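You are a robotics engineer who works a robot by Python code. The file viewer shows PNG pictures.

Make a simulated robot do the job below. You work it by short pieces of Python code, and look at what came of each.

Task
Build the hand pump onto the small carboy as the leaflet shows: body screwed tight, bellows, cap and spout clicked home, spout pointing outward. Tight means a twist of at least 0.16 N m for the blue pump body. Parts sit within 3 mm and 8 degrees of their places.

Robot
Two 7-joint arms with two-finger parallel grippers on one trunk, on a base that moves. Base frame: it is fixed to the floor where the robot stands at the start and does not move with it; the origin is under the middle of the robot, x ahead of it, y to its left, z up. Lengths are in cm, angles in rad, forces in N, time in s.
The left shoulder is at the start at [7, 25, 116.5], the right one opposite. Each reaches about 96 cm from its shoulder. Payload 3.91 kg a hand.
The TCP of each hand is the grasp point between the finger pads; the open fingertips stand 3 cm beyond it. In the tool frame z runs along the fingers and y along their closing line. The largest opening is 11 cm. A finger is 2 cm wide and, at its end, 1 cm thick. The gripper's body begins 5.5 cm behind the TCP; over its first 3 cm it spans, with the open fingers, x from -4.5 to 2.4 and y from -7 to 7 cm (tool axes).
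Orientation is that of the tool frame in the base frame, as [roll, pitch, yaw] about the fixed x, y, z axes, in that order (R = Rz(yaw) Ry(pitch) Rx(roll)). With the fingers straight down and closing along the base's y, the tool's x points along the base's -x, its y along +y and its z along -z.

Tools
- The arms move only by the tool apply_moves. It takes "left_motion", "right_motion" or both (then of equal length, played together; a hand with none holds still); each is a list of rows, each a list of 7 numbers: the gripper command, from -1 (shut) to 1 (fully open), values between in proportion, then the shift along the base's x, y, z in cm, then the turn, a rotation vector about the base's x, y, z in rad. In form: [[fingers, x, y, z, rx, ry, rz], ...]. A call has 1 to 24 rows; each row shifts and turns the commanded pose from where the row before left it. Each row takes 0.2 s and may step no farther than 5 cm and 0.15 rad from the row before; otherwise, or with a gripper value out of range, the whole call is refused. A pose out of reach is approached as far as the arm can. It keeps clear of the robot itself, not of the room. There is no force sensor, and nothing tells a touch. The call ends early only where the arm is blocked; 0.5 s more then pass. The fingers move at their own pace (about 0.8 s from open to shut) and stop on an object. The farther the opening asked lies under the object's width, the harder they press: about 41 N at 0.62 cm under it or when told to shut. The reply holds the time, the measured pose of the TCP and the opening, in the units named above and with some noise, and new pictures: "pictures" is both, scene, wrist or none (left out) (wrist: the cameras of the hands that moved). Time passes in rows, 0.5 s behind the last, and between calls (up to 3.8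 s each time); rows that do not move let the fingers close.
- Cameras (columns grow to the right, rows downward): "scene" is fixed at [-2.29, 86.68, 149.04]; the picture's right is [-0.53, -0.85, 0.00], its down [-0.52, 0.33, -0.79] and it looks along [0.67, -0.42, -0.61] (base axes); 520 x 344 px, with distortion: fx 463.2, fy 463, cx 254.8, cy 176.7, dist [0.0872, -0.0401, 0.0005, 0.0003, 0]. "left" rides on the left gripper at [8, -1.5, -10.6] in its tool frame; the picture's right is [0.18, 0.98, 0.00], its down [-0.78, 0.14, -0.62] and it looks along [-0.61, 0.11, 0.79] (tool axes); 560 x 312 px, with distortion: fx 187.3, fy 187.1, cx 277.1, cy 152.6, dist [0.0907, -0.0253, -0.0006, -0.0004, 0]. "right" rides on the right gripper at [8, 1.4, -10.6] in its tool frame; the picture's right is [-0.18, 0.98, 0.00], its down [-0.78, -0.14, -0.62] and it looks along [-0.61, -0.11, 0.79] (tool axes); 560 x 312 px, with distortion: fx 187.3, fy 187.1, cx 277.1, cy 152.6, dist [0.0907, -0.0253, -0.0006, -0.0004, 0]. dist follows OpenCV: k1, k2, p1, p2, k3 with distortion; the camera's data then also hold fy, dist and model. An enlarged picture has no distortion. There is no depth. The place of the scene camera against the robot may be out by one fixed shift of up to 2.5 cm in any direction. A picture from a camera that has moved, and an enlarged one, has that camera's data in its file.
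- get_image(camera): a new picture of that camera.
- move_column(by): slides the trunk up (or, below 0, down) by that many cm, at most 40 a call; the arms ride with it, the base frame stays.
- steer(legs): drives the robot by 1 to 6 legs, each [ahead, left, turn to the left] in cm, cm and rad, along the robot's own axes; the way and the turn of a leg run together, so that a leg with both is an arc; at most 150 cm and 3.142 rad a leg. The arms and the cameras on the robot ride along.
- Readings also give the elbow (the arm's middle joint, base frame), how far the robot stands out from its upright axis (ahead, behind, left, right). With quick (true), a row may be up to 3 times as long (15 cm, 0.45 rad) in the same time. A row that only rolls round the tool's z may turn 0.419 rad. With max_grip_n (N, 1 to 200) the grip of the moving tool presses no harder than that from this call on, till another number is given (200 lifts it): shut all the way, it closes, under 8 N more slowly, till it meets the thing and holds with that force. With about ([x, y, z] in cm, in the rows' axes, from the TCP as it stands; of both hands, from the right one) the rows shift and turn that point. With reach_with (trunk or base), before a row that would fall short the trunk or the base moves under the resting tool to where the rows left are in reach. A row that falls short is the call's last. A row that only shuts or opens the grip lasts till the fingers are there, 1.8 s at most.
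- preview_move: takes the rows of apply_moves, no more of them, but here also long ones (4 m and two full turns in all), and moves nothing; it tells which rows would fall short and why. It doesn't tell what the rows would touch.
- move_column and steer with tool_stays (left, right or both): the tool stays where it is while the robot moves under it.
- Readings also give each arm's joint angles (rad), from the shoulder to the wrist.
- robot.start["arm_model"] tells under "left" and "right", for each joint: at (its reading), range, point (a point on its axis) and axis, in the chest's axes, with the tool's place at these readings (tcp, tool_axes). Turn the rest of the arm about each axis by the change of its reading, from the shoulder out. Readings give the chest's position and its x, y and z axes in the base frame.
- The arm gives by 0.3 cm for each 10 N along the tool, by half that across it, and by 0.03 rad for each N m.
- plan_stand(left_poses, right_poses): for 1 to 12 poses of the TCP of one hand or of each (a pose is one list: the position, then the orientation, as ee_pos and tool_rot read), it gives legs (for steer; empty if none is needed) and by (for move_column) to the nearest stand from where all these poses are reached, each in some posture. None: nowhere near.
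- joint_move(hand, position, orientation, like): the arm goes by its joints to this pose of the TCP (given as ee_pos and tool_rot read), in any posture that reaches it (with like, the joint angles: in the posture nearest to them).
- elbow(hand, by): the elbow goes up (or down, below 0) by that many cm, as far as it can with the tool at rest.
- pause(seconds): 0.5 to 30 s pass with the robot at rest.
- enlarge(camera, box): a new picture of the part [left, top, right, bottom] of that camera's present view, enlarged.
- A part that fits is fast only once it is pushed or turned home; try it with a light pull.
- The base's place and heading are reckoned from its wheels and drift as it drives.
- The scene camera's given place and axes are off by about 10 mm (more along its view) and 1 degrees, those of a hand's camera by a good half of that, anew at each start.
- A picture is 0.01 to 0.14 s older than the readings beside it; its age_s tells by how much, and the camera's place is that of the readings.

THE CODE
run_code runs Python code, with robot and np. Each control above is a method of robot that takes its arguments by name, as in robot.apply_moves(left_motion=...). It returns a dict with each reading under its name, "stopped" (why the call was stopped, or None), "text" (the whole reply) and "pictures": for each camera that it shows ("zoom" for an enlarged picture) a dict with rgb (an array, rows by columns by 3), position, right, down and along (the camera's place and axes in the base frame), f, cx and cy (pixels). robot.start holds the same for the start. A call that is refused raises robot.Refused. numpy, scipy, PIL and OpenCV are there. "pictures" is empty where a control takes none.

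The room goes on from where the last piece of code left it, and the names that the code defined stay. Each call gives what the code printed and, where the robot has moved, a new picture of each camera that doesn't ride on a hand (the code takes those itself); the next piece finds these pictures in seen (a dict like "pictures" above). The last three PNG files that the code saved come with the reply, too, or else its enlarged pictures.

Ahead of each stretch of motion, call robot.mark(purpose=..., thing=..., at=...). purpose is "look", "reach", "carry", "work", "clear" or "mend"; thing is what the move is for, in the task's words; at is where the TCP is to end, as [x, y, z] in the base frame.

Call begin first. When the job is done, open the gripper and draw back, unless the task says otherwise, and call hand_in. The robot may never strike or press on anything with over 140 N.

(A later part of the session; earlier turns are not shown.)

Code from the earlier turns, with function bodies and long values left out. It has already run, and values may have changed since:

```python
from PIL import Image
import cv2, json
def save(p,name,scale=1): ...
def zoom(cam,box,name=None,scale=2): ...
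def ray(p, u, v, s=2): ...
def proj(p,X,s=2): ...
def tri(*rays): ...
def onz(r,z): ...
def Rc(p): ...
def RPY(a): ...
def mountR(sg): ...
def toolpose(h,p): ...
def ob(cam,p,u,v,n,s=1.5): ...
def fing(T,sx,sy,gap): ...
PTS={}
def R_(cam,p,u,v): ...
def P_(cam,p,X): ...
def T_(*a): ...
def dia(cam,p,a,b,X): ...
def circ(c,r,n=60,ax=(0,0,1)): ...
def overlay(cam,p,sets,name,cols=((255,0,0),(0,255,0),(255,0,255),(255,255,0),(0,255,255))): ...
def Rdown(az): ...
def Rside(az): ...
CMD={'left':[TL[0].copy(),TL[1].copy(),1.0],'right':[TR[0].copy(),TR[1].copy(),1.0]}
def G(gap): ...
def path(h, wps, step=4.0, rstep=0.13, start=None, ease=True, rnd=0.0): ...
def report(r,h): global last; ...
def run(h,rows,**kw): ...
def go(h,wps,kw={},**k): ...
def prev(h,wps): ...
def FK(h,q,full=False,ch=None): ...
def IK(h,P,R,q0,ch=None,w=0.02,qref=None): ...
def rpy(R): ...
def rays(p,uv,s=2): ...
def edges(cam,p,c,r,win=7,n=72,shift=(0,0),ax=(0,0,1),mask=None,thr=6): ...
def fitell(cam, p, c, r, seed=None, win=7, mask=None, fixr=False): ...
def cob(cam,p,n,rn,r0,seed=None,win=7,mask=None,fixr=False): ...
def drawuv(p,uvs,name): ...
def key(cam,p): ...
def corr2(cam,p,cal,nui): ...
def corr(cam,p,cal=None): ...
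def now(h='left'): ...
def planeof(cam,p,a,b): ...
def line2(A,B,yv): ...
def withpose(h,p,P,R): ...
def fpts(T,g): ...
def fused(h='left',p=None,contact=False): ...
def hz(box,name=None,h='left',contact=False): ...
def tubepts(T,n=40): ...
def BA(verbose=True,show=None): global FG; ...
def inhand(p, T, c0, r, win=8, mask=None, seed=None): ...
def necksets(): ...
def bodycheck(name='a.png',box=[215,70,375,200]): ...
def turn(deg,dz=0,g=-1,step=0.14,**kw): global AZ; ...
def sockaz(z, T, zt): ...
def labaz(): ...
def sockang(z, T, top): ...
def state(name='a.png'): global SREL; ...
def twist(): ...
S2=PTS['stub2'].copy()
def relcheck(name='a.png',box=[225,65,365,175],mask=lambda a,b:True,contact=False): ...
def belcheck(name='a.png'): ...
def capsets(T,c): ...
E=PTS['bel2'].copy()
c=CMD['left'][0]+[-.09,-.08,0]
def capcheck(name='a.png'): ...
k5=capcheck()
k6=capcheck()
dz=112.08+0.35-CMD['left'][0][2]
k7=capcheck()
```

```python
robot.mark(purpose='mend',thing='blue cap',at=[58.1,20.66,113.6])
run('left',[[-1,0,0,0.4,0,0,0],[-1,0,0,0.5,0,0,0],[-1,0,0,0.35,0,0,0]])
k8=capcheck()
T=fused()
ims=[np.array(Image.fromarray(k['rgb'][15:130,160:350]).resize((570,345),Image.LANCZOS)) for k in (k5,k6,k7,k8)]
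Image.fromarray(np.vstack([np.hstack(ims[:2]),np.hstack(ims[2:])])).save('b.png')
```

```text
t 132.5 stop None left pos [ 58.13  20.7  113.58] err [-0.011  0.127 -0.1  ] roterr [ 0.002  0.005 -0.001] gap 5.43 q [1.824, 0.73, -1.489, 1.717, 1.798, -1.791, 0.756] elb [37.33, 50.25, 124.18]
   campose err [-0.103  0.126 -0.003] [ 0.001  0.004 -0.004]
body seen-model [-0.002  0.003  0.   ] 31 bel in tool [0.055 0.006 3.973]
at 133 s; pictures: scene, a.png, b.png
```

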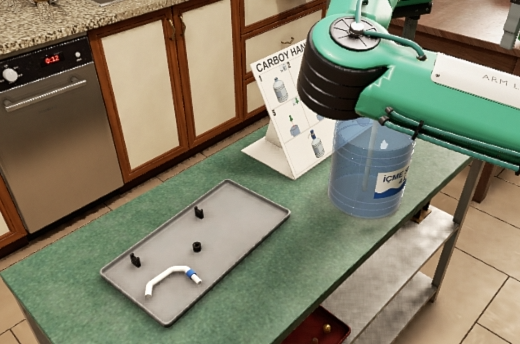

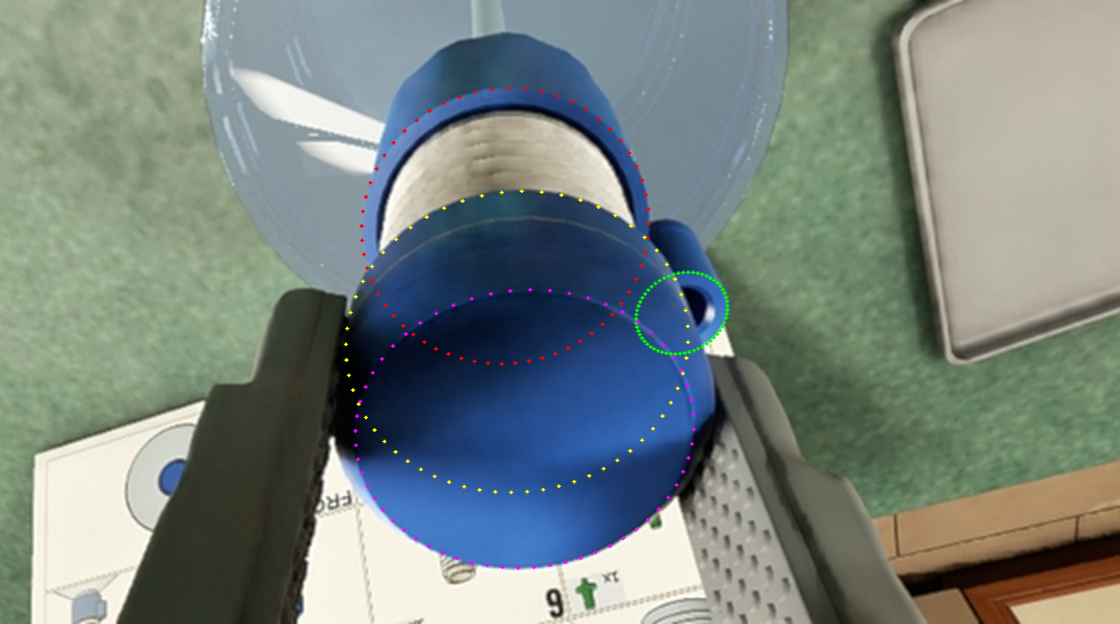

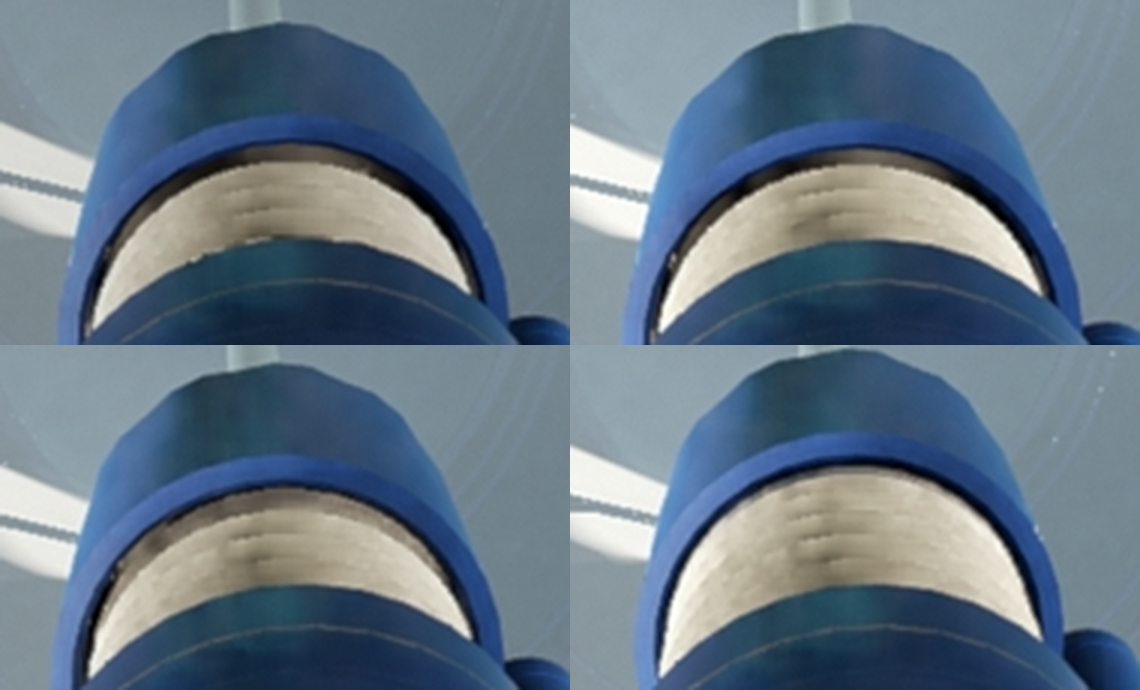

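```python
robot.mark(purpose='mend',thing='bellows',at=[58.1,20.66,114.6])
run('left',[[-1,0,0,0.5,0,0,0],[-1,0,0,0.5,0,0,0]],max_grip_n=200)
z=hz([245,55,345,125],contact=False);T=fused()
bot=T[0]+T[1]@[.1,0,3.42-1.0+5.95]
overlay('left',z,[circ(PTS['btop2'],2.95),circ(bot,2.46)],'a.png')
print('bottom',bot,last['chest axes'])
zs=zoom('scene',[335,60,440,135],'b.png')
```

```text
t 133.2 stop None left pos [ 58.08  20.63 114.58] err [-0.061  0.057 -0.1  ] roterr [ 0.001  0.006 -0.001] gap 5.42 q [1.841, 0.728, -1.496, 1.709, 1.812, -1.792, 0.75] elb [37.38, 50.29, 125.27]
   campose err [-0.025  0.188 -0.089] [-0.002  0.006 -0.002]
bottom [ 57.955  20.664 106.238] [[1.0, 0.0, -0.0038], [0.0, 1.0, -0.0009], [0.0038, 0.0009, 1.0]]
at 133 s; pictures: scene, a.png, b.png
```

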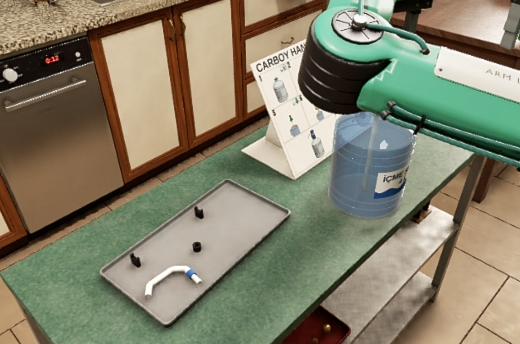

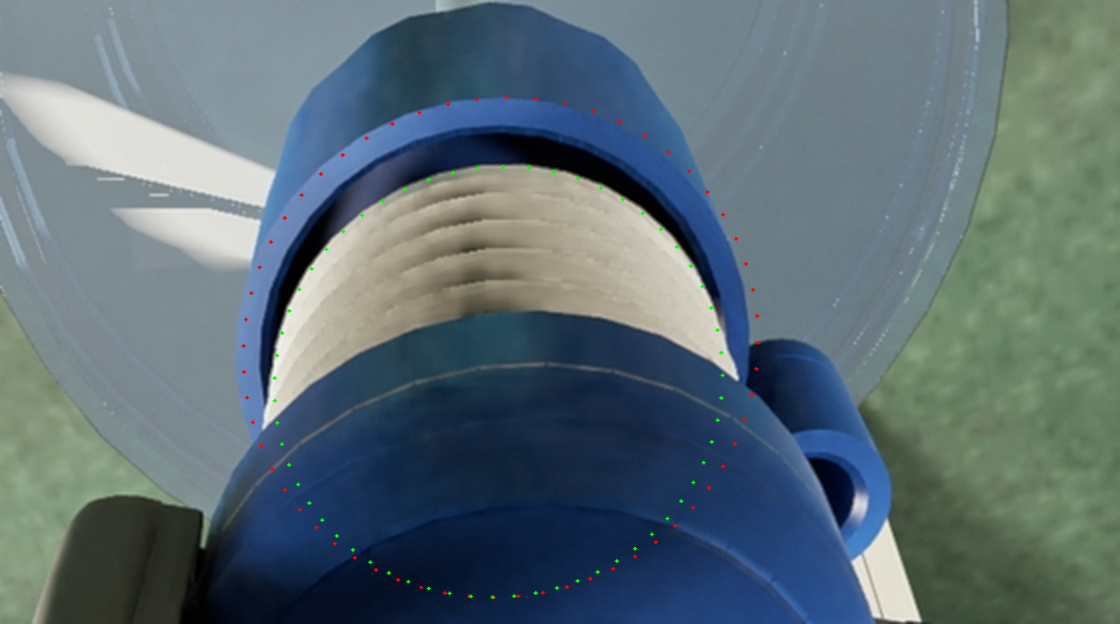

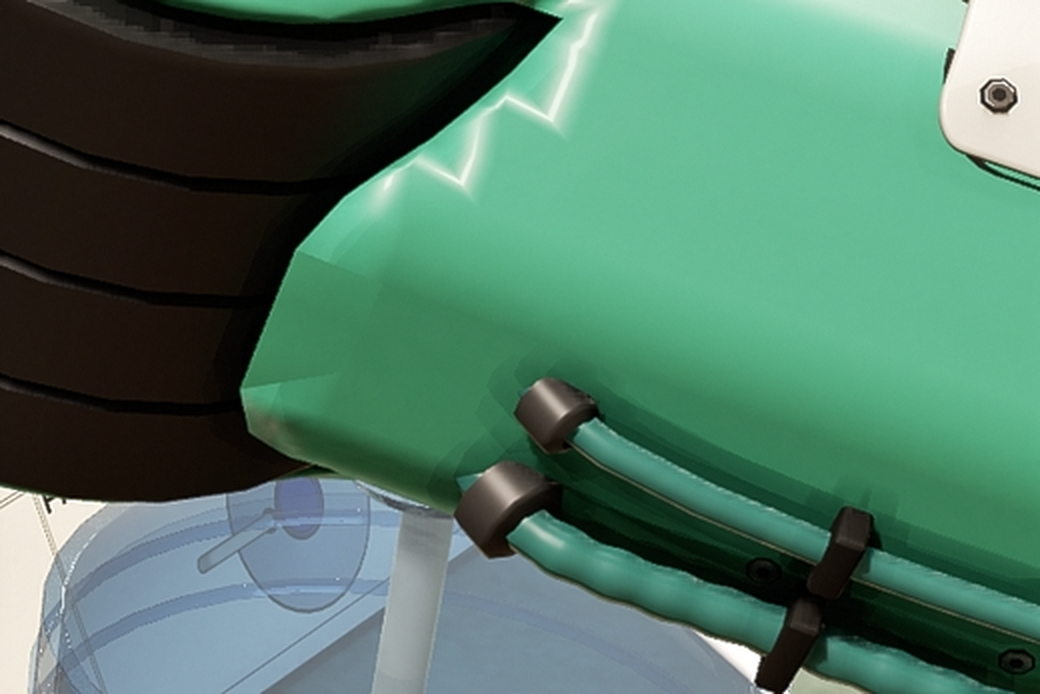

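```python
cb,_,uv=fitell('left',z,PTS['btop2'],2.95,win=10,fixr=True,mask=lambda a,b:b<335);cl,_,uv2=fitell('left',z,bot,2.46,win=7,fixr=True,mask=lambda a,b:b<300)
print(cb,cl,len(uv),len(uv2));d=(cb-cl)*[1,1,0];print(d)
c=CMD['left'][0]+np.clip(d,-.15,.15)
go('left',[([c[0],c[1],113.9],None,None),([c[0],c[1],112.5],None,None)],step=0.6)
k9=capcheck()
if last['left_ee_pos'][2]<112.65:
    robot.mark(purpose='work',thing='bellows',at=[58.1,20.66,112.05])
    run('left',[[-1,0,0,-0.35,0,0,0]]*5+[[-1,0,0,0,0,0,0]]*2)
    k10=capcheck('b.png');print(last['chest axes'])
```

```text
[ 58.039  20.622 105.212] [ 57.927  20.669 106.238] 29 26
[ 0.112 -0.048 -0.   ]
t 134.7 stop None left pos [ 58.22  20.7  112.31] err [-0.033  0.174 -0.19 ] roterr [ 0.001  0.006 -0.001] gap 5.42 q [1.808, 0.737, -1.504, 1.73, 1.784, -1.765, 0.757] elb [37.03, 50.56, 124.12]
   campose err [-0.18   0.111 -0.3  ] [-0.     0.004 -0.003]
body seen-model [-0.   -0.03  0.  ] 23 bel in tool [ 0.13  -0.031  2.662]
t 136.2 stop None left pos [ 58.18  20.74 111.94] err [-0.073  0.214  1.19 ] roterr [ 0.001 -0.005 -0.004] gap 5.4 q [1.796, 0.737, -1.504, 1.731, 1.768, -1.754, 0.752] elb [37.37, 50.43, 123.7]
   campose err [0.031 0.204 1.051] [-0.001 -0.005 -0.005]
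body seen-model [0.006 0.02  0.   ] 20 bel in tool [ 0.156 -0.039  2.285]
[[1.0, 0.0001, -0.002], [-0.0001, 1.0, -0.0008], [0.002, 0.0008, 1.0]]
at 136 s; pictures: scene, a.png, b.png
```

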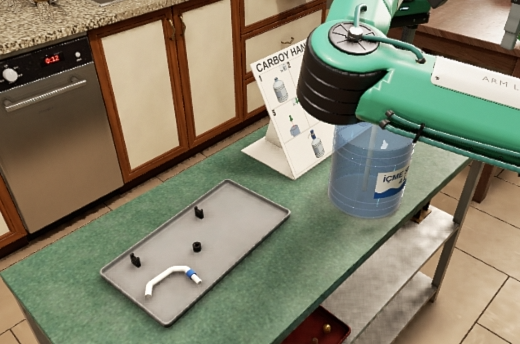

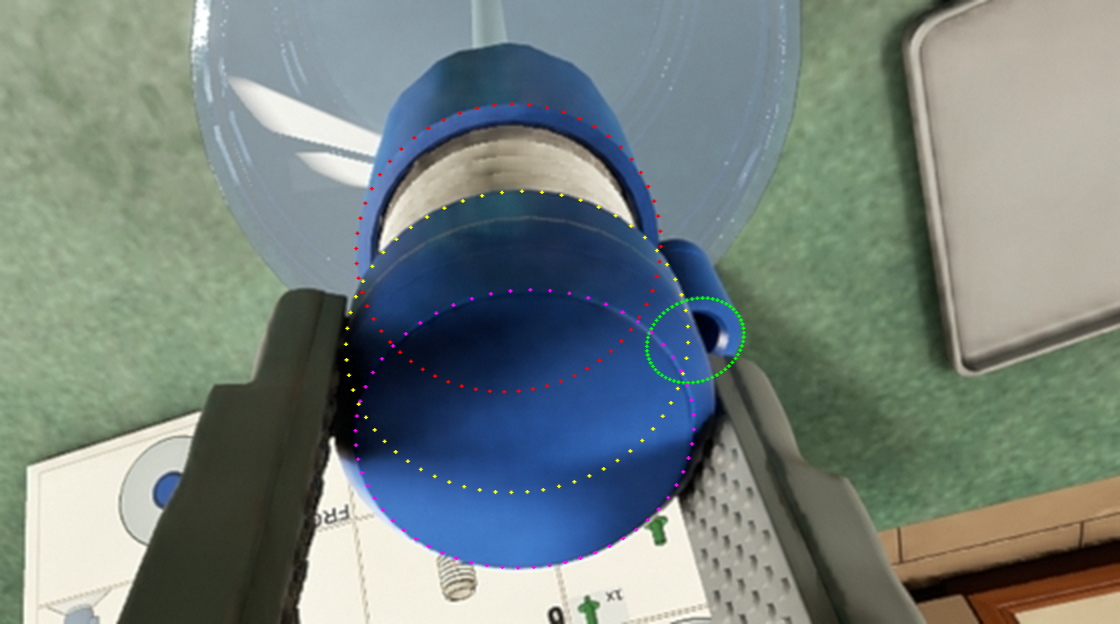

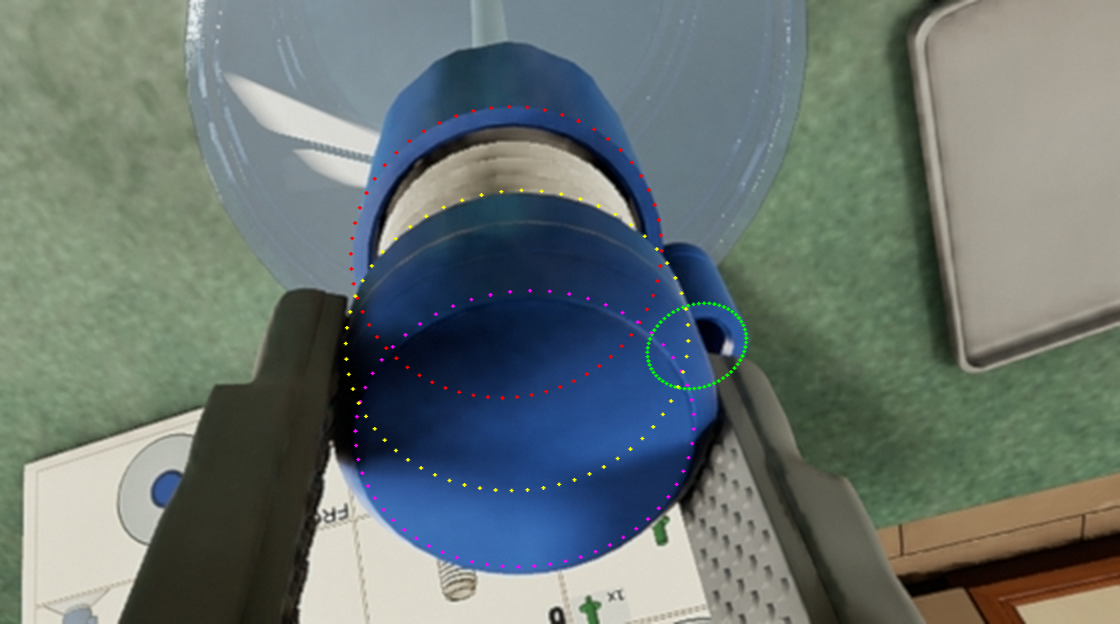

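```python
dz=111.95+0.45-CMD['left'][0][2]
run('left',[[-1,0,0,dz*.4,0,0,0],[-1,0,0,dz*.35,0,0,0],[-1,0,0,dz*.25,0,0,0]]+[[-1,0,0,0,0,0,0]]*3)
k11=capcheck();print(last['chest axes'])
ims=[np.array(Image.fromarray(k['rgb'][15:200,160:390]).resize((575,462),Image.LANCZOS)) for k in (k10,k11)]
Image.fromarray(np.hstack(ims)).save('b.png')
```

```text
t 137.5 stop None left pos [ 58.32  20.61 112.41] err [0.067 0.084 0.01 ] roterr [ 0.     0.007 -0.001] gap 5.4 q [1.803, 0.735, -1.497, 1.726, 1.78, -1.768, 0.756] elb [37.35, 50.32, 123.88]
   campose err [0.109 0.132 0.042] [-0.001  0.005 -0.003]
body seen-model [ 0.064 -0.069  0.   ] 25 bel in tool [ 0.205 -0.02   2.791]
[[1.0, 0.0, -0.0043], [0.0, 1.0, -0.0011], [0.0043, 0.0011, 1.0]]
at 138 s; pictures: scene, a.png, b.png
```

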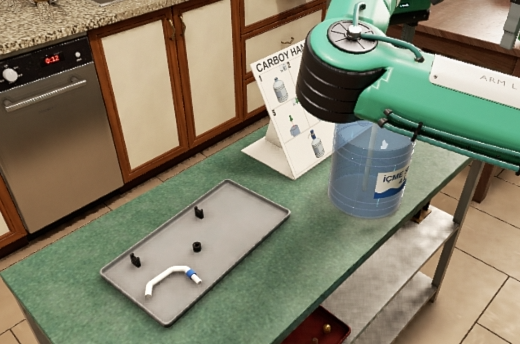

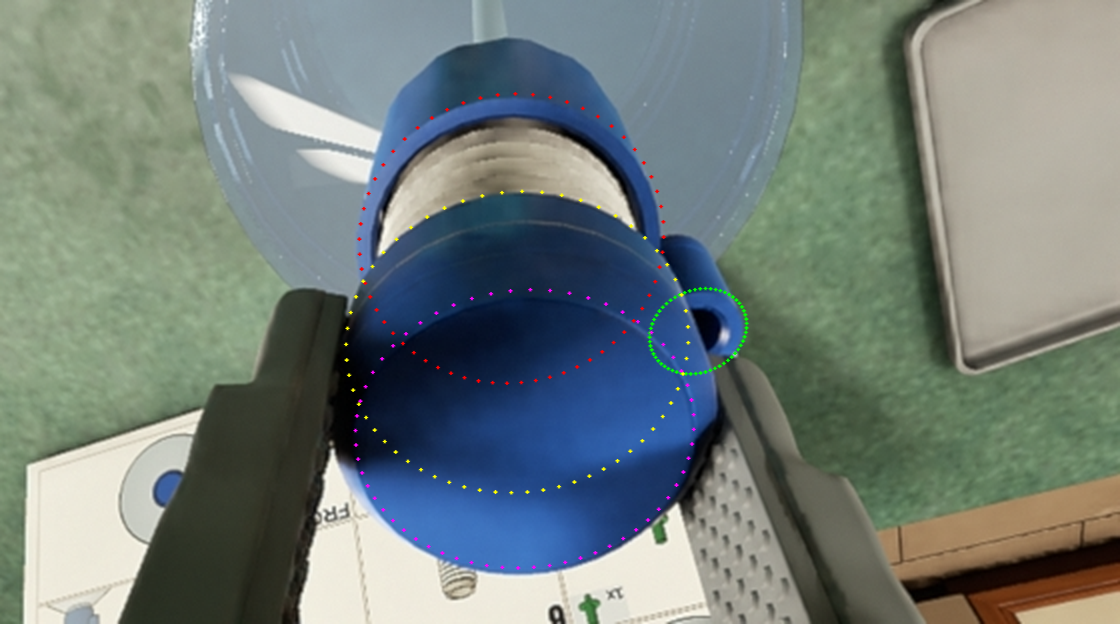

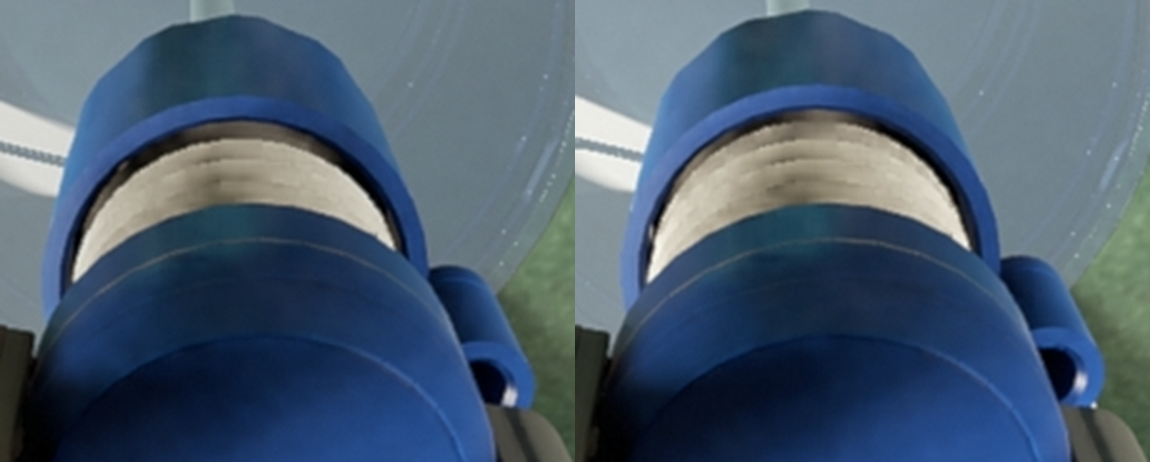

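```python
robot.mark(purpose='mend',thing='bellows',at=[58.1,20.66,114.2])
run('left',[[-1,0,0,0.5,0,0,0],[-1,0,0,0.8,0,0,0],[-1,0,0,0.6,0,0,0]])
def relz(z,ref=None):
    # where the body's rim and socket sit in the picture: compares with a reference picture by sub-pixel shift
    a=cv2.cvtColor(z['rgb'],cv2.COLOR_RGB2GRAY).astype(np.float32);b=cv2.cvtColor(ref['rgb'],cv2.COLOR_RGB2GRAY).astype(np.float32);out=[]
    for (x0,y0,x1,y1) in RBOX:
        t=b[y0:y1,x0:x1];m=cv2.matchTemplate(cv2.resize(a[y0-14:y1+14,x0-14:x1+14],None,fx=4,fy=4,interpolation=cv2.INTER_CUBIC),cv2.resize(t,None,fx=4,fy=4,interpolation=cv2.INTER_CUBIC),cv2.TM_CCOEFF_NORMED)
        _,s,_,l=cv2.minMaxLoc(m);out.append((l[0]/4-14,l[1]/4-14,round(s,2)))
    return out
z=hz([245,55,345,125],contact=False);T=fused()
bot=T[0]+T[1]@[.1,0,3.42-1.0+5.95-.13]
cb,_,uv=fitell('left',z,PTS['btop2'],2.95,win=10,fixr=True,mask=lambda a,b:b<335);cl,_,uv2=fitell('left',z,bot,2.46,win=7,fixr=True,mask=lambda a,b:b<300)
print(cb,cl,len(uv),len(uv2));d=(cb-cl)*[1,1,0];print(d);drawuv(z,[uv,uv2],'a.png')
```

```text
t 138.5 stop None left pos [ 58.1   20.73 114.31] err [-0.153  0.204  0.01 ] roterr [-0.     0.005 -0.001] gap 5.4 q [1.824, 0.728, -1.48, 1.709, 1.799, -1.798, 0.754] elb [36.86, 50.07, 124.46]
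   campose err [ 0.132  0.19  -0.108] [ 0.     0.003 -0.003]
[ 58.043  20.687 105.212] [ 58.005  20.711 106.044] 31 26
[ 0.038 -0.025 -0.   ]
at 138 s; pictures: scene, a.png
```

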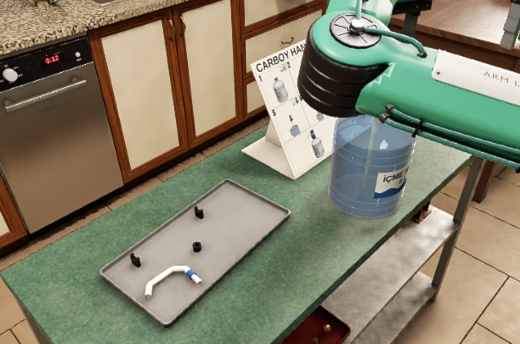

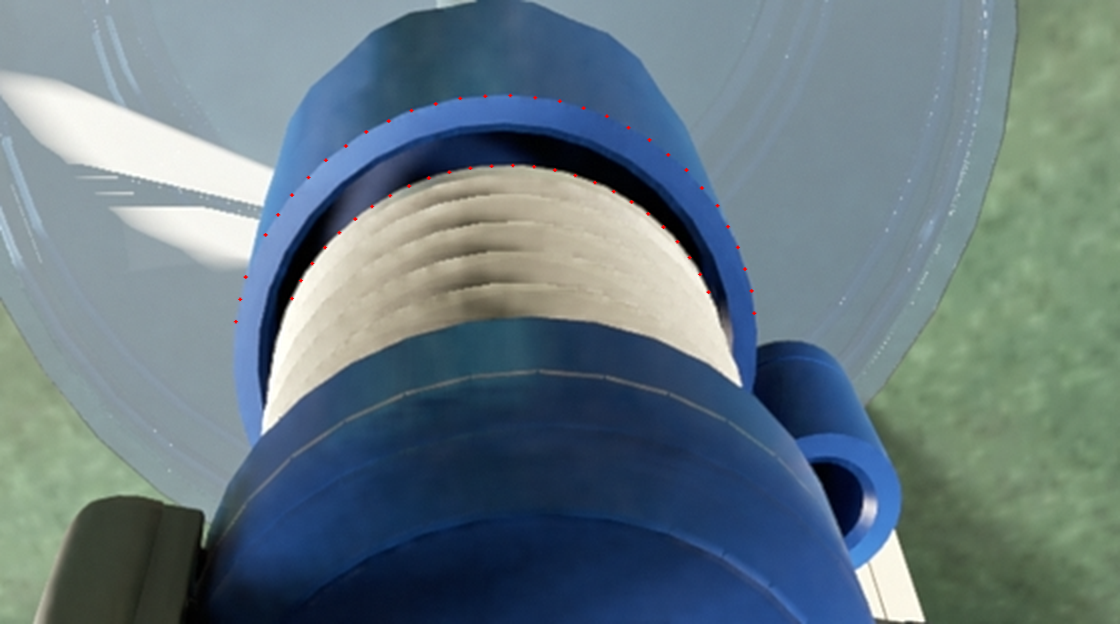

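```python
c=CMD['left'][0]+[.01,-.02,0]
robot.mark(purpose='work',thing='bellows',at=[58.1,20.66,111.95])
go('left',[([c[0],c[1],112.55],None,None)],step=0.6)
REC=[]
def step(dz,n0=2):
    r=robot.apply_moves(left_motion=[[-1,0,0,dz,0,0,0]]+[[-1,0,0,0,0,0,0]]*n0,pictures='wrist');CMD['left'][0]=CMD['left'][0]+[0,0,dz]
    global last;last=r
    T=toolpose('left',r['pictures']['left']);z=hz([255,75,348,135],contact=True);REC.append(z)
    print('t',r['t'],'cmd %.2f ee %.2f cam %.2f lag %.2f'%(CMD['left'][0][2],r['left_ee_pos'][2],T[0][2],(r['left_ee_pos'][2]+T[0][2])/2-CMD['left'][0][2]),'xy',r['left_ee_pos'][:2],'chest',r['chest axes'][2][:2],'q',r['left_joint angles'][:4],r['stopped']);return z
for dz in (-.2,-.15,-.15,-.15,-.2,-.3,-.4): step(dz)
ims=[np.array(Image.fromarray(k['rgb']).resize((560,312))) for k in REC[:8]]
while len(ims)<8: ims.append(ims[-1]*0)
Image.fromarray(np.vstack([np.hstack(ims[i:i+2]) for i in range(0,8,2)])).save('a.png')
```

```text
t 139.8 stop None left pos [ 58.11  20.75 112.47] err [-0.153  0.244 -0.08 ] roterr [-0.     0.005 -0.001] gap 5.4 q [1.826, 0.735, -1.515, 1.723, 1.796, -1.765, 0.752] elb [37.02, 50.06, 124.19]
   campose err [-0.004  0.093 -0.121] [-0.     0.005 -0.002]
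t 140.4 cmd 112.35 ee 112.23 cam 112.26 lag -0.10 xy [58.29, 20.63] chest [0.0042, 0.0011] q [1.822, 0.735, -1.517, 1.724] None
t 141.2 cmd 112.20 ee 112.21 cam 112.13 lag -0.03 xy [58.11, 20.64] chest [0.0042, 0.0011] q [1.819, 0.735, -1.517, 1.728] None
t 141.9 cmd 112.05 ee 112.16 cam 112.08 lag 0.07 xy [58.16, 20.66] chest [0.0039, 0.001] q [1.817, 0.735, -1.517, 1.726] None
t 142.6 cmd 111.90 ee 111.95 cam 111.88 lag 0.02 xy [58.15, 20.72] chest [0.0039, 0.001] q [1.817, 0.737, -1.517, 1.73] None
t 143.3 cmd 111.70 ee 111.94 cam 111.88 lag 0.21 xy [58.15, 20.73] chest [0.0033, 0.0009] q [1.815, 0.737, -1.517, 1.728] None
t 144.0 cmd 111.40 ee 111.94 cam 111.90 lag 0.52 xy [58.13, 20.73] chest [0.0027, 0.0008] q [1.813, 0.737, -1.515, 1.728] None
t 144.7 cmd 111.00 ee 111.93 cam 111.90 lag 0.91 xy [58.12, 20.72] chest [0.0021, 0.0006] q [1.812, 0.737, -1.515, 1.728] None
at 145 s; pictures: scene, a.png
```

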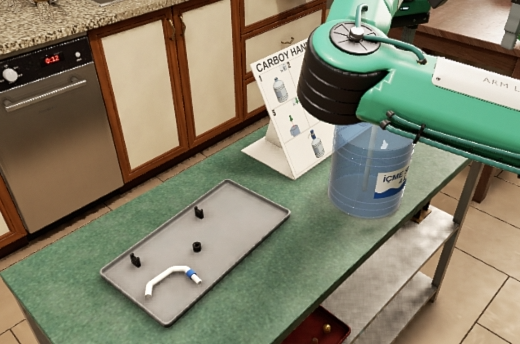

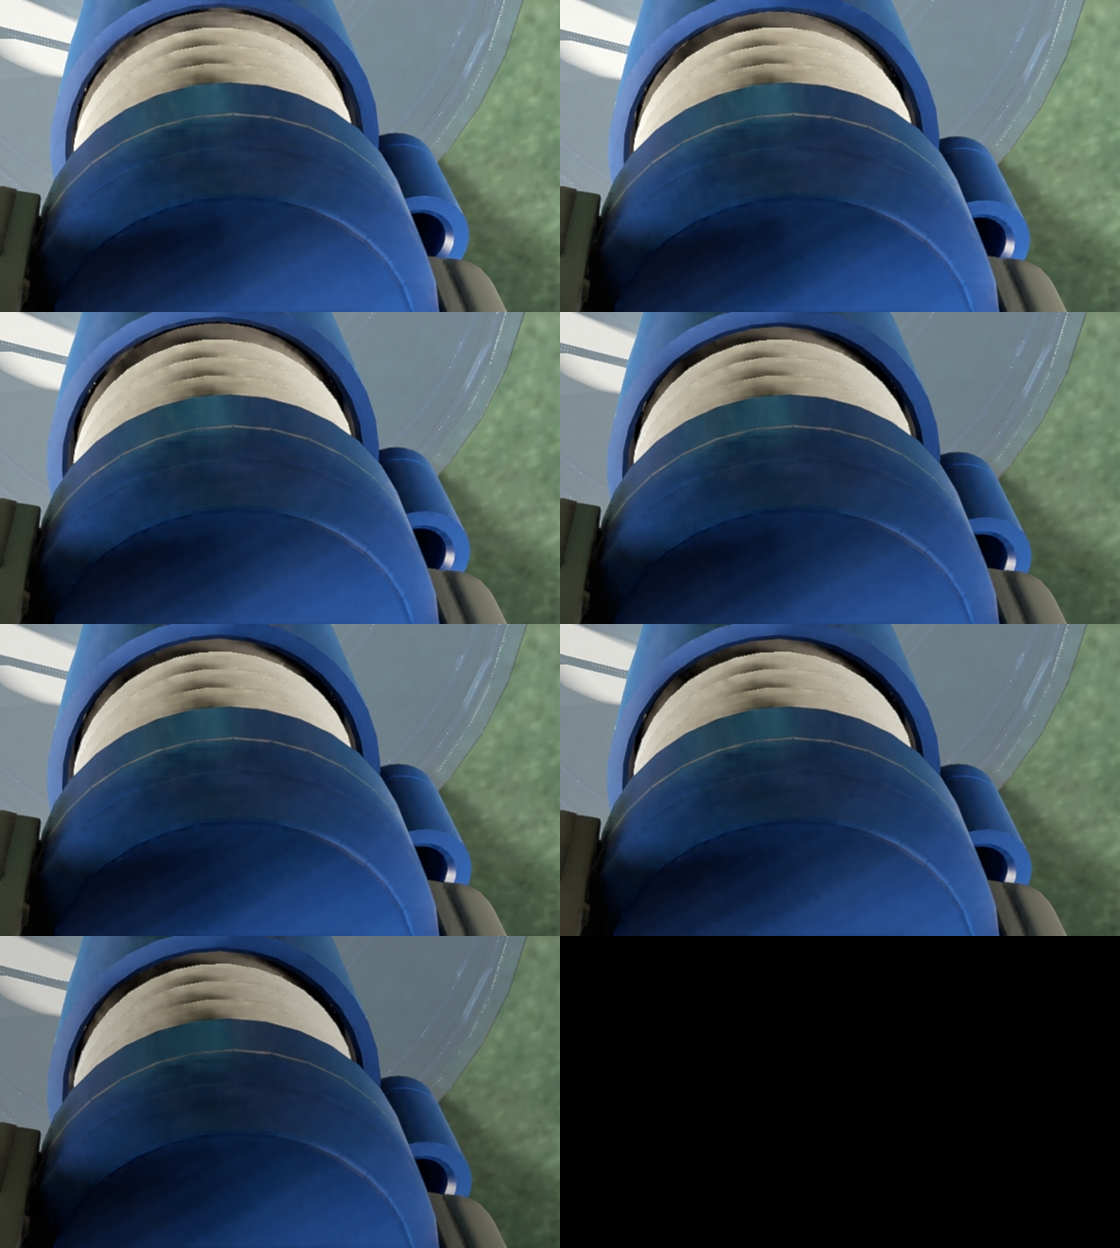

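```python
RBOX=[(395,125,480,250),(60,20,130,130)]
ref=REC[-1]
for k in REC: print(relz(k,ref))
z=step(0.6,0);z=step(0.4);print(relz(z,ref))
z=step(0.13);print(relz(z,ref))
```

```text
[(-3.0, -8.0, 0.96), (0.0, -1.25, 0.94)]
[(-1.75, -4.25, 0.98), (-0.25, -0.25, 0.97)]
[(-2.0, -5.25, 0.98), (-1.25, 0.25, 0.95)]
[(0.0, 0.0, 0.99), (-0.25, 0.25, 0.99)]
[(0.0, 0.0, 1.0), (-0.25, 0.25, 0.99)]
[(0.0, 0.0, 1.0), (-0.25, 0.25, 1.0)]
[(0.0, 0.0, 1.0), (0.0, 0.0, 1.0)]
t 145.2 cmd 111.60 ee 111.94 cam 111.84 lag 0.29 xy [58.16, 20.72] chest [0.0032, 0.0009] q [1.812, 0.737, -1.513, 1.726] None
t 145.9 cmd 112.00 ee 111.94 cam 111.97 lag -0.05 xy [58.01, 20.64] chest [0.0041, 0.001] q [1.813, 0.735, -1.511, 1.728] None
[(-0.25, -1.75, 0.95), (0.75, -0.5, 0.97)]
t 146.6 cmd 112.13 ee 112.15 cam 112.07 lag -0.02 xy [58.19, 20.6] chest [0.0041, 0.0011] q [1.815, 0.733, -1.511, 1.724] None
[(-1.75, -5.25, 0.94), (1.0, -1.25, 0.98)]
at 147 s; pictures: scene, 373_zoom.png, 375_zoom.png, 377_zoom.png
```

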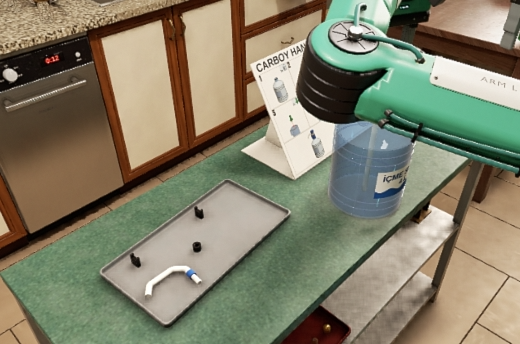

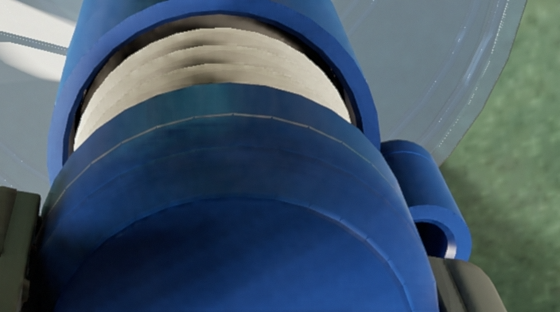

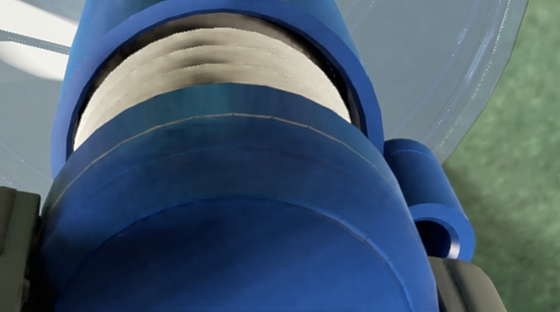

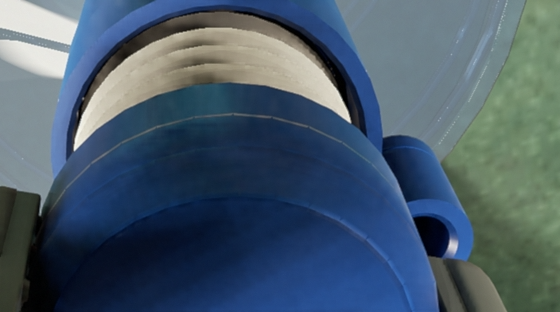

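```python
robot.mark(purpose='mend',thing='bellows',at=[58.1,20.66,117.6])
c=CMD['left'][0].copy()
go('left',[([c[0],c[1],117.6],None,None)],step=1.2)
z=hz([245,45,345,115],contact=False);T=fused()
bot=T[0]+T[1]@[.1,0,3.42-1.0+5.95-.13]
overlay('left',z,[circ(PTS['btop2'],2.95),circ(bot,2.46),circ([S2[0],S2[1],104.72],1.29),circ(PTS['sock2'],.95)],'a.png')
print(bot)
```

```text
t 148.2 stop None left pos [ 58.07  20.61 117.49] err [-0.193  0.104 -0.11 ] roterr [-0.002  0.004 -0.004] gap 5.4 q [1.902, 0.71, -1.508, 1.669, 1.855, -1.82, 0.738] elb [37.15, 49.72, 127.42]
   campose err [-0.131  0.036 -0.141] [ 0.001  0.004 -0.004]
[ 58.004  20.593 109.272]
at 148 s; pictures: scene, a.png
```

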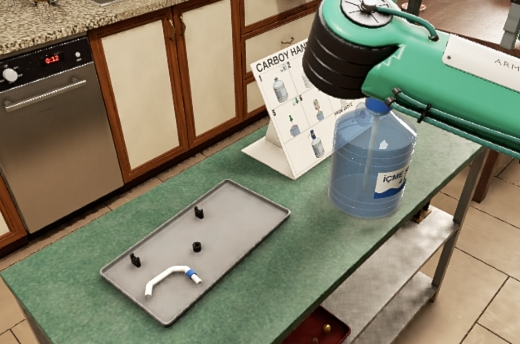

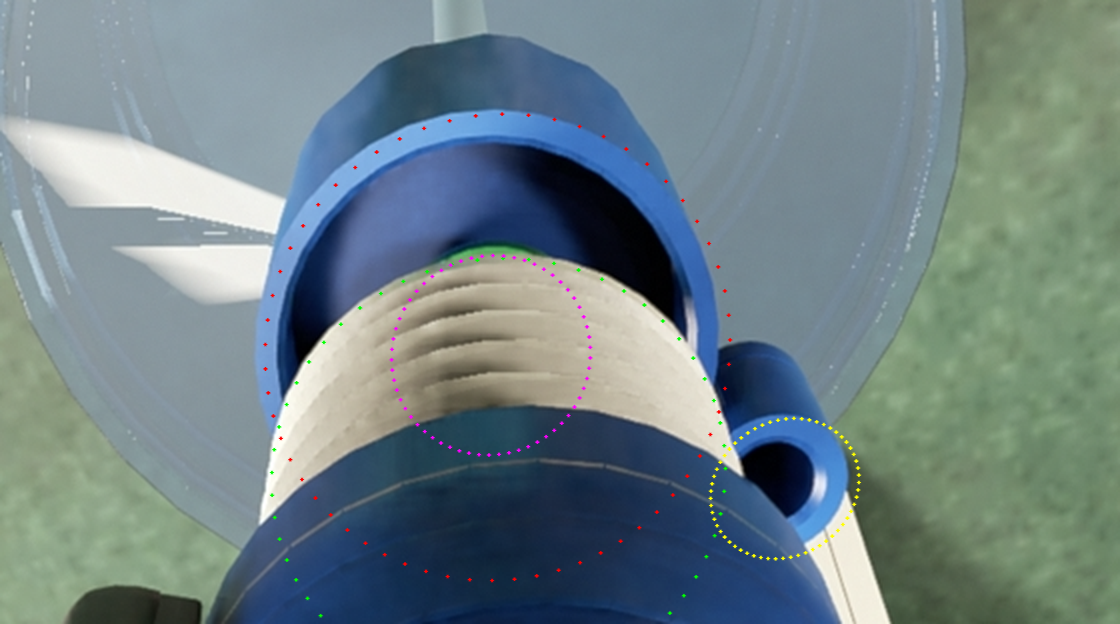

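```python
robot.mark(purpose='work',thing='bellows',at=[58.1,20.66,111.95])
c=CMD['left'][0]+[-.02,0.0,0]
go('left',[([c[0],c[1],113.8],None,None),([c[0],c[1],112.4],None,None)],step=0.9)
REC=[]
for dz in (-.2,-.15,-.15,-.15,-.15): z=step(dz);print(relz(z,ref))
ims=[np.array(Image.fromarray(k['rgb']).resize((560,312))) for k in REC[:6]]
while len(ims)<6: ims.append(ims[-1]*0)
Image.fromarray(np.vstack([np.hstack(ims[i:i+2]) for i in range(0,6,2)])).save('a.png')
```

```text
t 150.1 stop None left pos [ 58.19  20.58 112.21] err [-0.053  0.074 -0.19 ] roterr [-0.001  0.006 -0.004] gap 5.4 q [1.824, 0.735, -1.527, 1.726, 1.792, -1.751, 0.752] elb [37.14, 50.54, 124.88]
   campose err [ 0.189  0.073 -0.183] [-0.     0.003 -0.002]
t 150.8 cmd 112.20 ee 112.22 cam 112.20 lag 0.01 xy [58.25, 20.67] chest [0.0042, 0.0011] q [1.822, 0.737, -1.529, 1.73] None
[(-2.25, -6.75, 0.95), (0.25, -1.0, 0.95)]
t 151.5 cmd 112.05 ee 112.07 cam 111.94 lag -0.04 xy [58.26, 20.65] chest [0.004, 0.001] q [1.82, 0.738, -1.529, 1.733] None
[(-1.0, -3.5, 0.97), (0.75, -0.75, 0.99)]
t 152.2 cmd 111.90 ee 111.90 cam 111.92 lag 0.01 xy [58.22, 20.67] chest [0.0038, 0.001] q [1.817, 0.737, -1.529, 1.73] None
[(-0.25, -1.75, 0.97), (0.0, 0.0, 0.99)]
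t 152.9 cmd 111.75 ee 111.89 cam 111.88 lag 0.14 xy [58.2, 20.65] chest [0.0036, 0.0011] q [1.817, 0.737, -1.529, 1.731] None
[(0.0, -1.5, 0.97), (0.25, -0.25, 1.0)]
t 153.7 cmd 111.60 ee 111.89 cam 111.92 lag 0.31 xy [58.18, 20.65] chest [0.0032, 0.001] q [1.843, 0.737, -1.557, 1.73] None
[(0.0, -1.25, 0.97), (0.5, -0.5, 1.0)]
at 154 s; pictures: scene, a.png
```

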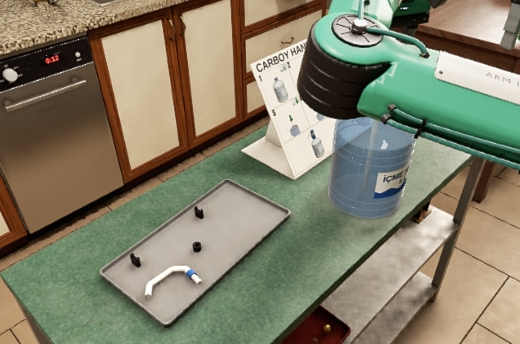

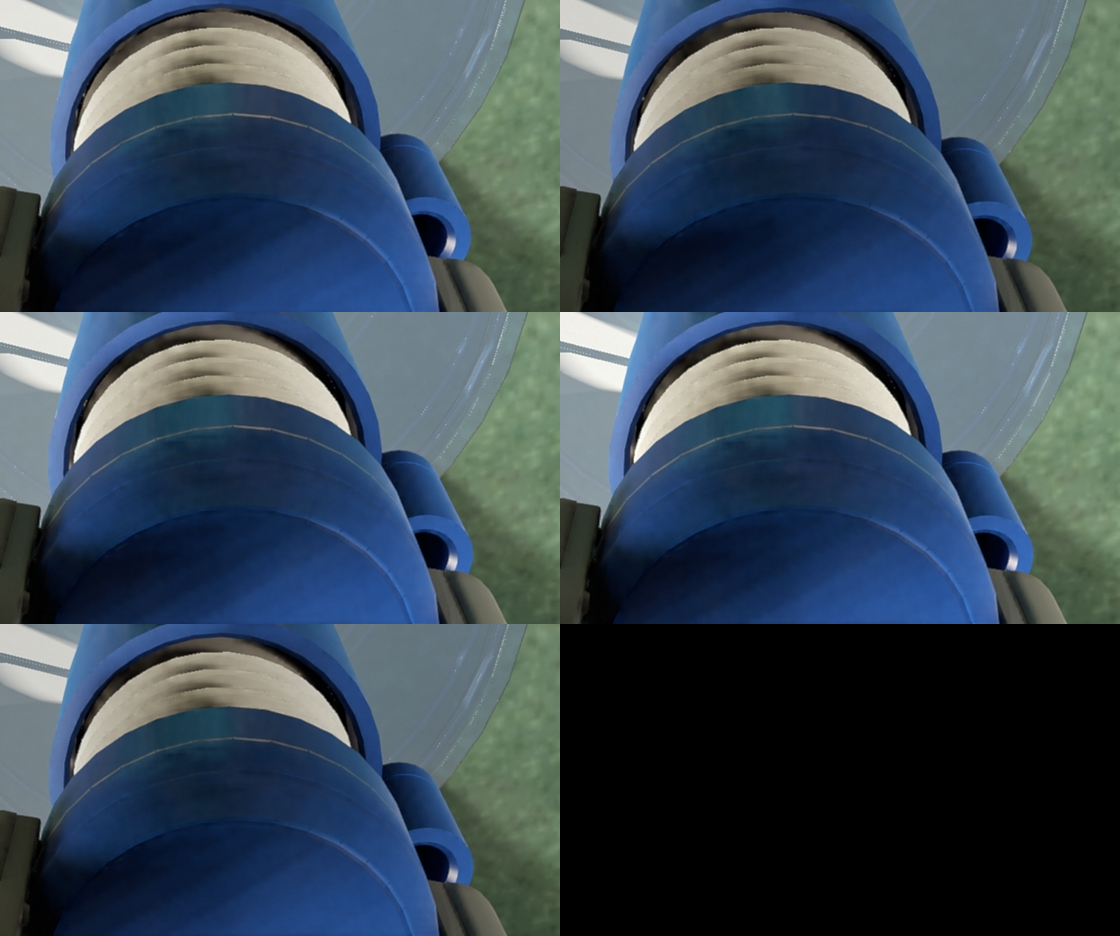

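```python
ref2=REC[-1]
z=step(0.38);print(relz(z,ref2))
z=step(0.15);print(relz(z,ref2))
```

```text
t 154.4 cmd 111.98 ee 111.90 cam 112.00 lag -0.03 xy [58.18, 20.66] chest [0.0041, 0.001] q [1.843, 0.738, -1.555, 1.731] None
[(0.0, 0.5, 1.0), (-0.25, 0.5, 1.0)]
t 155.1 cmd 112.13 ee 112.06 cam 112.05 lag -0.08 xy [58.15, 20.72] chest [0.004, 0.001] q [1.845, 0.737, -1.555, 1.728] None
[(-2.25, -3.75, 0.97), (-1.5, 0.75, 0.95)]
at 155 s; pictures: scene, 396_zoom.png, 398_zoom.png
```

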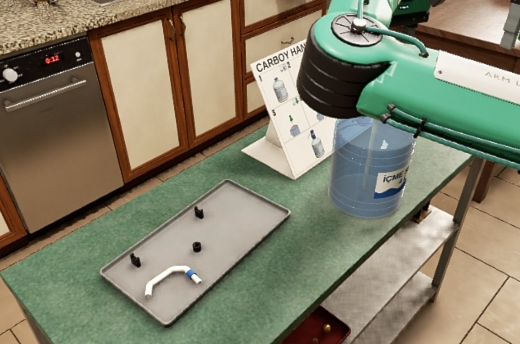

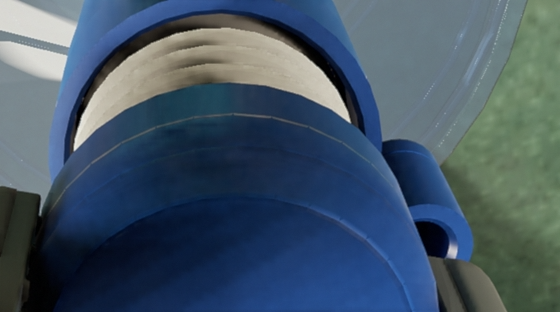

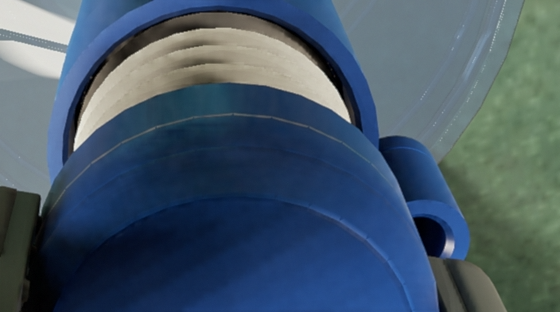

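```python
run('left',[[-1,0,0,-0.35,0,0,0]]*2+[[-1,0,0,-0.3,0,0,0]])
z=step(-0.25,4);ref3=z;print(relz(z,ref))
z=step(0.6,0);z=step(0.5);print(relz(z,ref3))
z=step(0.15);print(relz(z,ref3))
```

```text
t 155.9 stop None left pos [ 58.14  20.6  111.97] err [-0.103  0.094  0.84 ] roterr [-0.002 -0.004 -0.003] gap 5.4 q [1.838, 0.738, -1.553, 1.73, 1.796, -1.73, 0.749] elb [37.12, 50.21, 124.56]
   campose err [-0.022  0.04   0.802] [-0.001 -0.003 -0.002]
t 157.0 cmd 110.88 ee 111.97 cam 111.93 lag 1.07 xy [58.13, 20.58] chest [0.002, 0.0008] q [1.838, 0.737, -1.553, 1.728] None
[(0.0, -1.5, 0.98), (0.5, -0.75, 0.99)]
t 157.5 cmd 111.48 ee 111.98 cam 111.82 lag 0.42 xy [58.16, 20.58] chest [0.003, 0.0011] q [1.838, 0.735, -1.552, 1.728] None
t 158.2 cmd 111.98 ee 111.88 cam 111.88 lag -0.10 xy [58.2, 20.48] chest [0.0042, 0.0011] q [1.84, 0.735, -1.55, 1.728] None
[(-0.25, -1.75, 0.93), (1.0, -0.75, 0.96)]
t 158.9 cmd 112.13 ee 112.01 cam 111.99 lag -0.13 xy [58.16, 20.65] chest [0.0041, 0.001] q [1.84, 0.737, -1.548, 1.728] None
[(-1.25, -2.25, 0.98), (0.0, 0.0, 0.98)]
at 159 s; pictures: scene, 404_zoom.png, 406_zoom.png, 408_zoom.png
```

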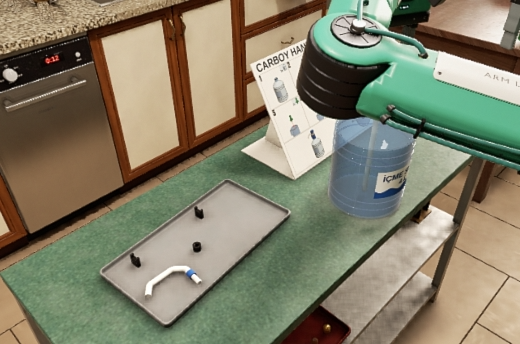

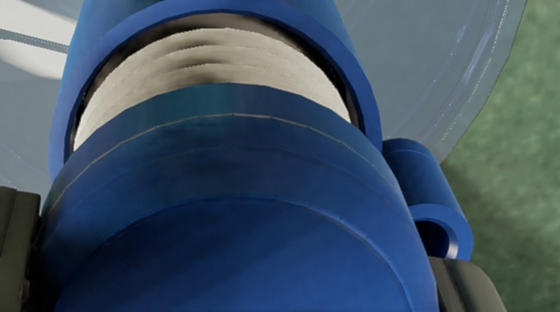

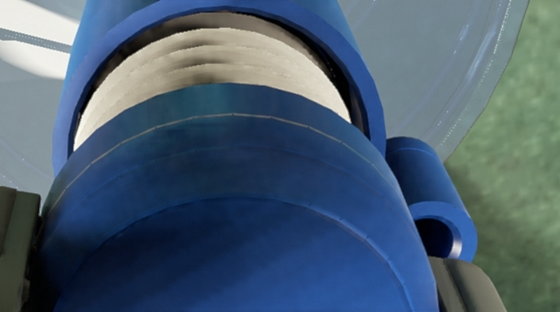

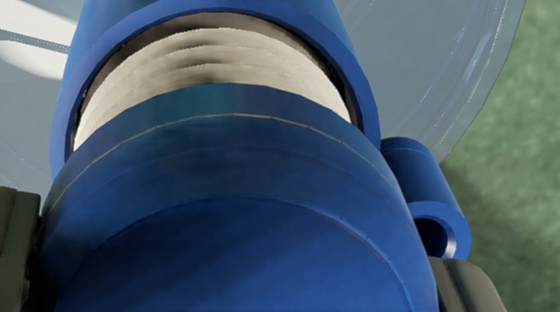

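```python
RBOX=[(440,150,480,250),(45,60,85,150),(150,0+14,280,24)]
for k in (ref,ref2,REC[-3],REC[-2],REC[-1]): print(relz(k,ref3))
z=step(0.15,3);print(relz(z,ref3))
ims=[np.array(Image.fromarray(k['rgb'])) for k in (ref3,REC[-3],REC[-2],REC[-1])]
Image.fromarray(np.vstack([np.hstack(ims[i:i+2]) for i in range(0,4,2)])).save('a.png')
```

```text
[(-1.5, 1.5, 0.99), (-0.25, 0.5, 0.99), (-0.5, 1.75, 0.96)]
[(0.25, 0.25, 0.99), (0.0, 0.25, 0.99), (0.25, 0.0, 0.99)]
[(0.0, 0.0, 0.99), (0.0, 0.0, 1.0), (0.25, -0.25, 0.99)]
[(4.0, -1.75, 0.96), (0.5, -0.25, 0.94), (2.5, -2.0, 0.86)]
[(-1.75, -2.25, 0.97), (0.0, 0.0, 0.99), (0.5, -1.5, 0.89)]
t 159.8 cmd 112.28 ee 112.34 cam 112.29 lag 0.03 xy [58.26, 20.64] chest [0.0041, 0.0011] q [1.841, 0.733, -1.546, 1.726] None
[(-2.0, -7.75, 0.94), (0.5, -1.0, 0.94), (3.0, -3.0, 0.82)]
at 160 s; pictures: scene, a.png
```

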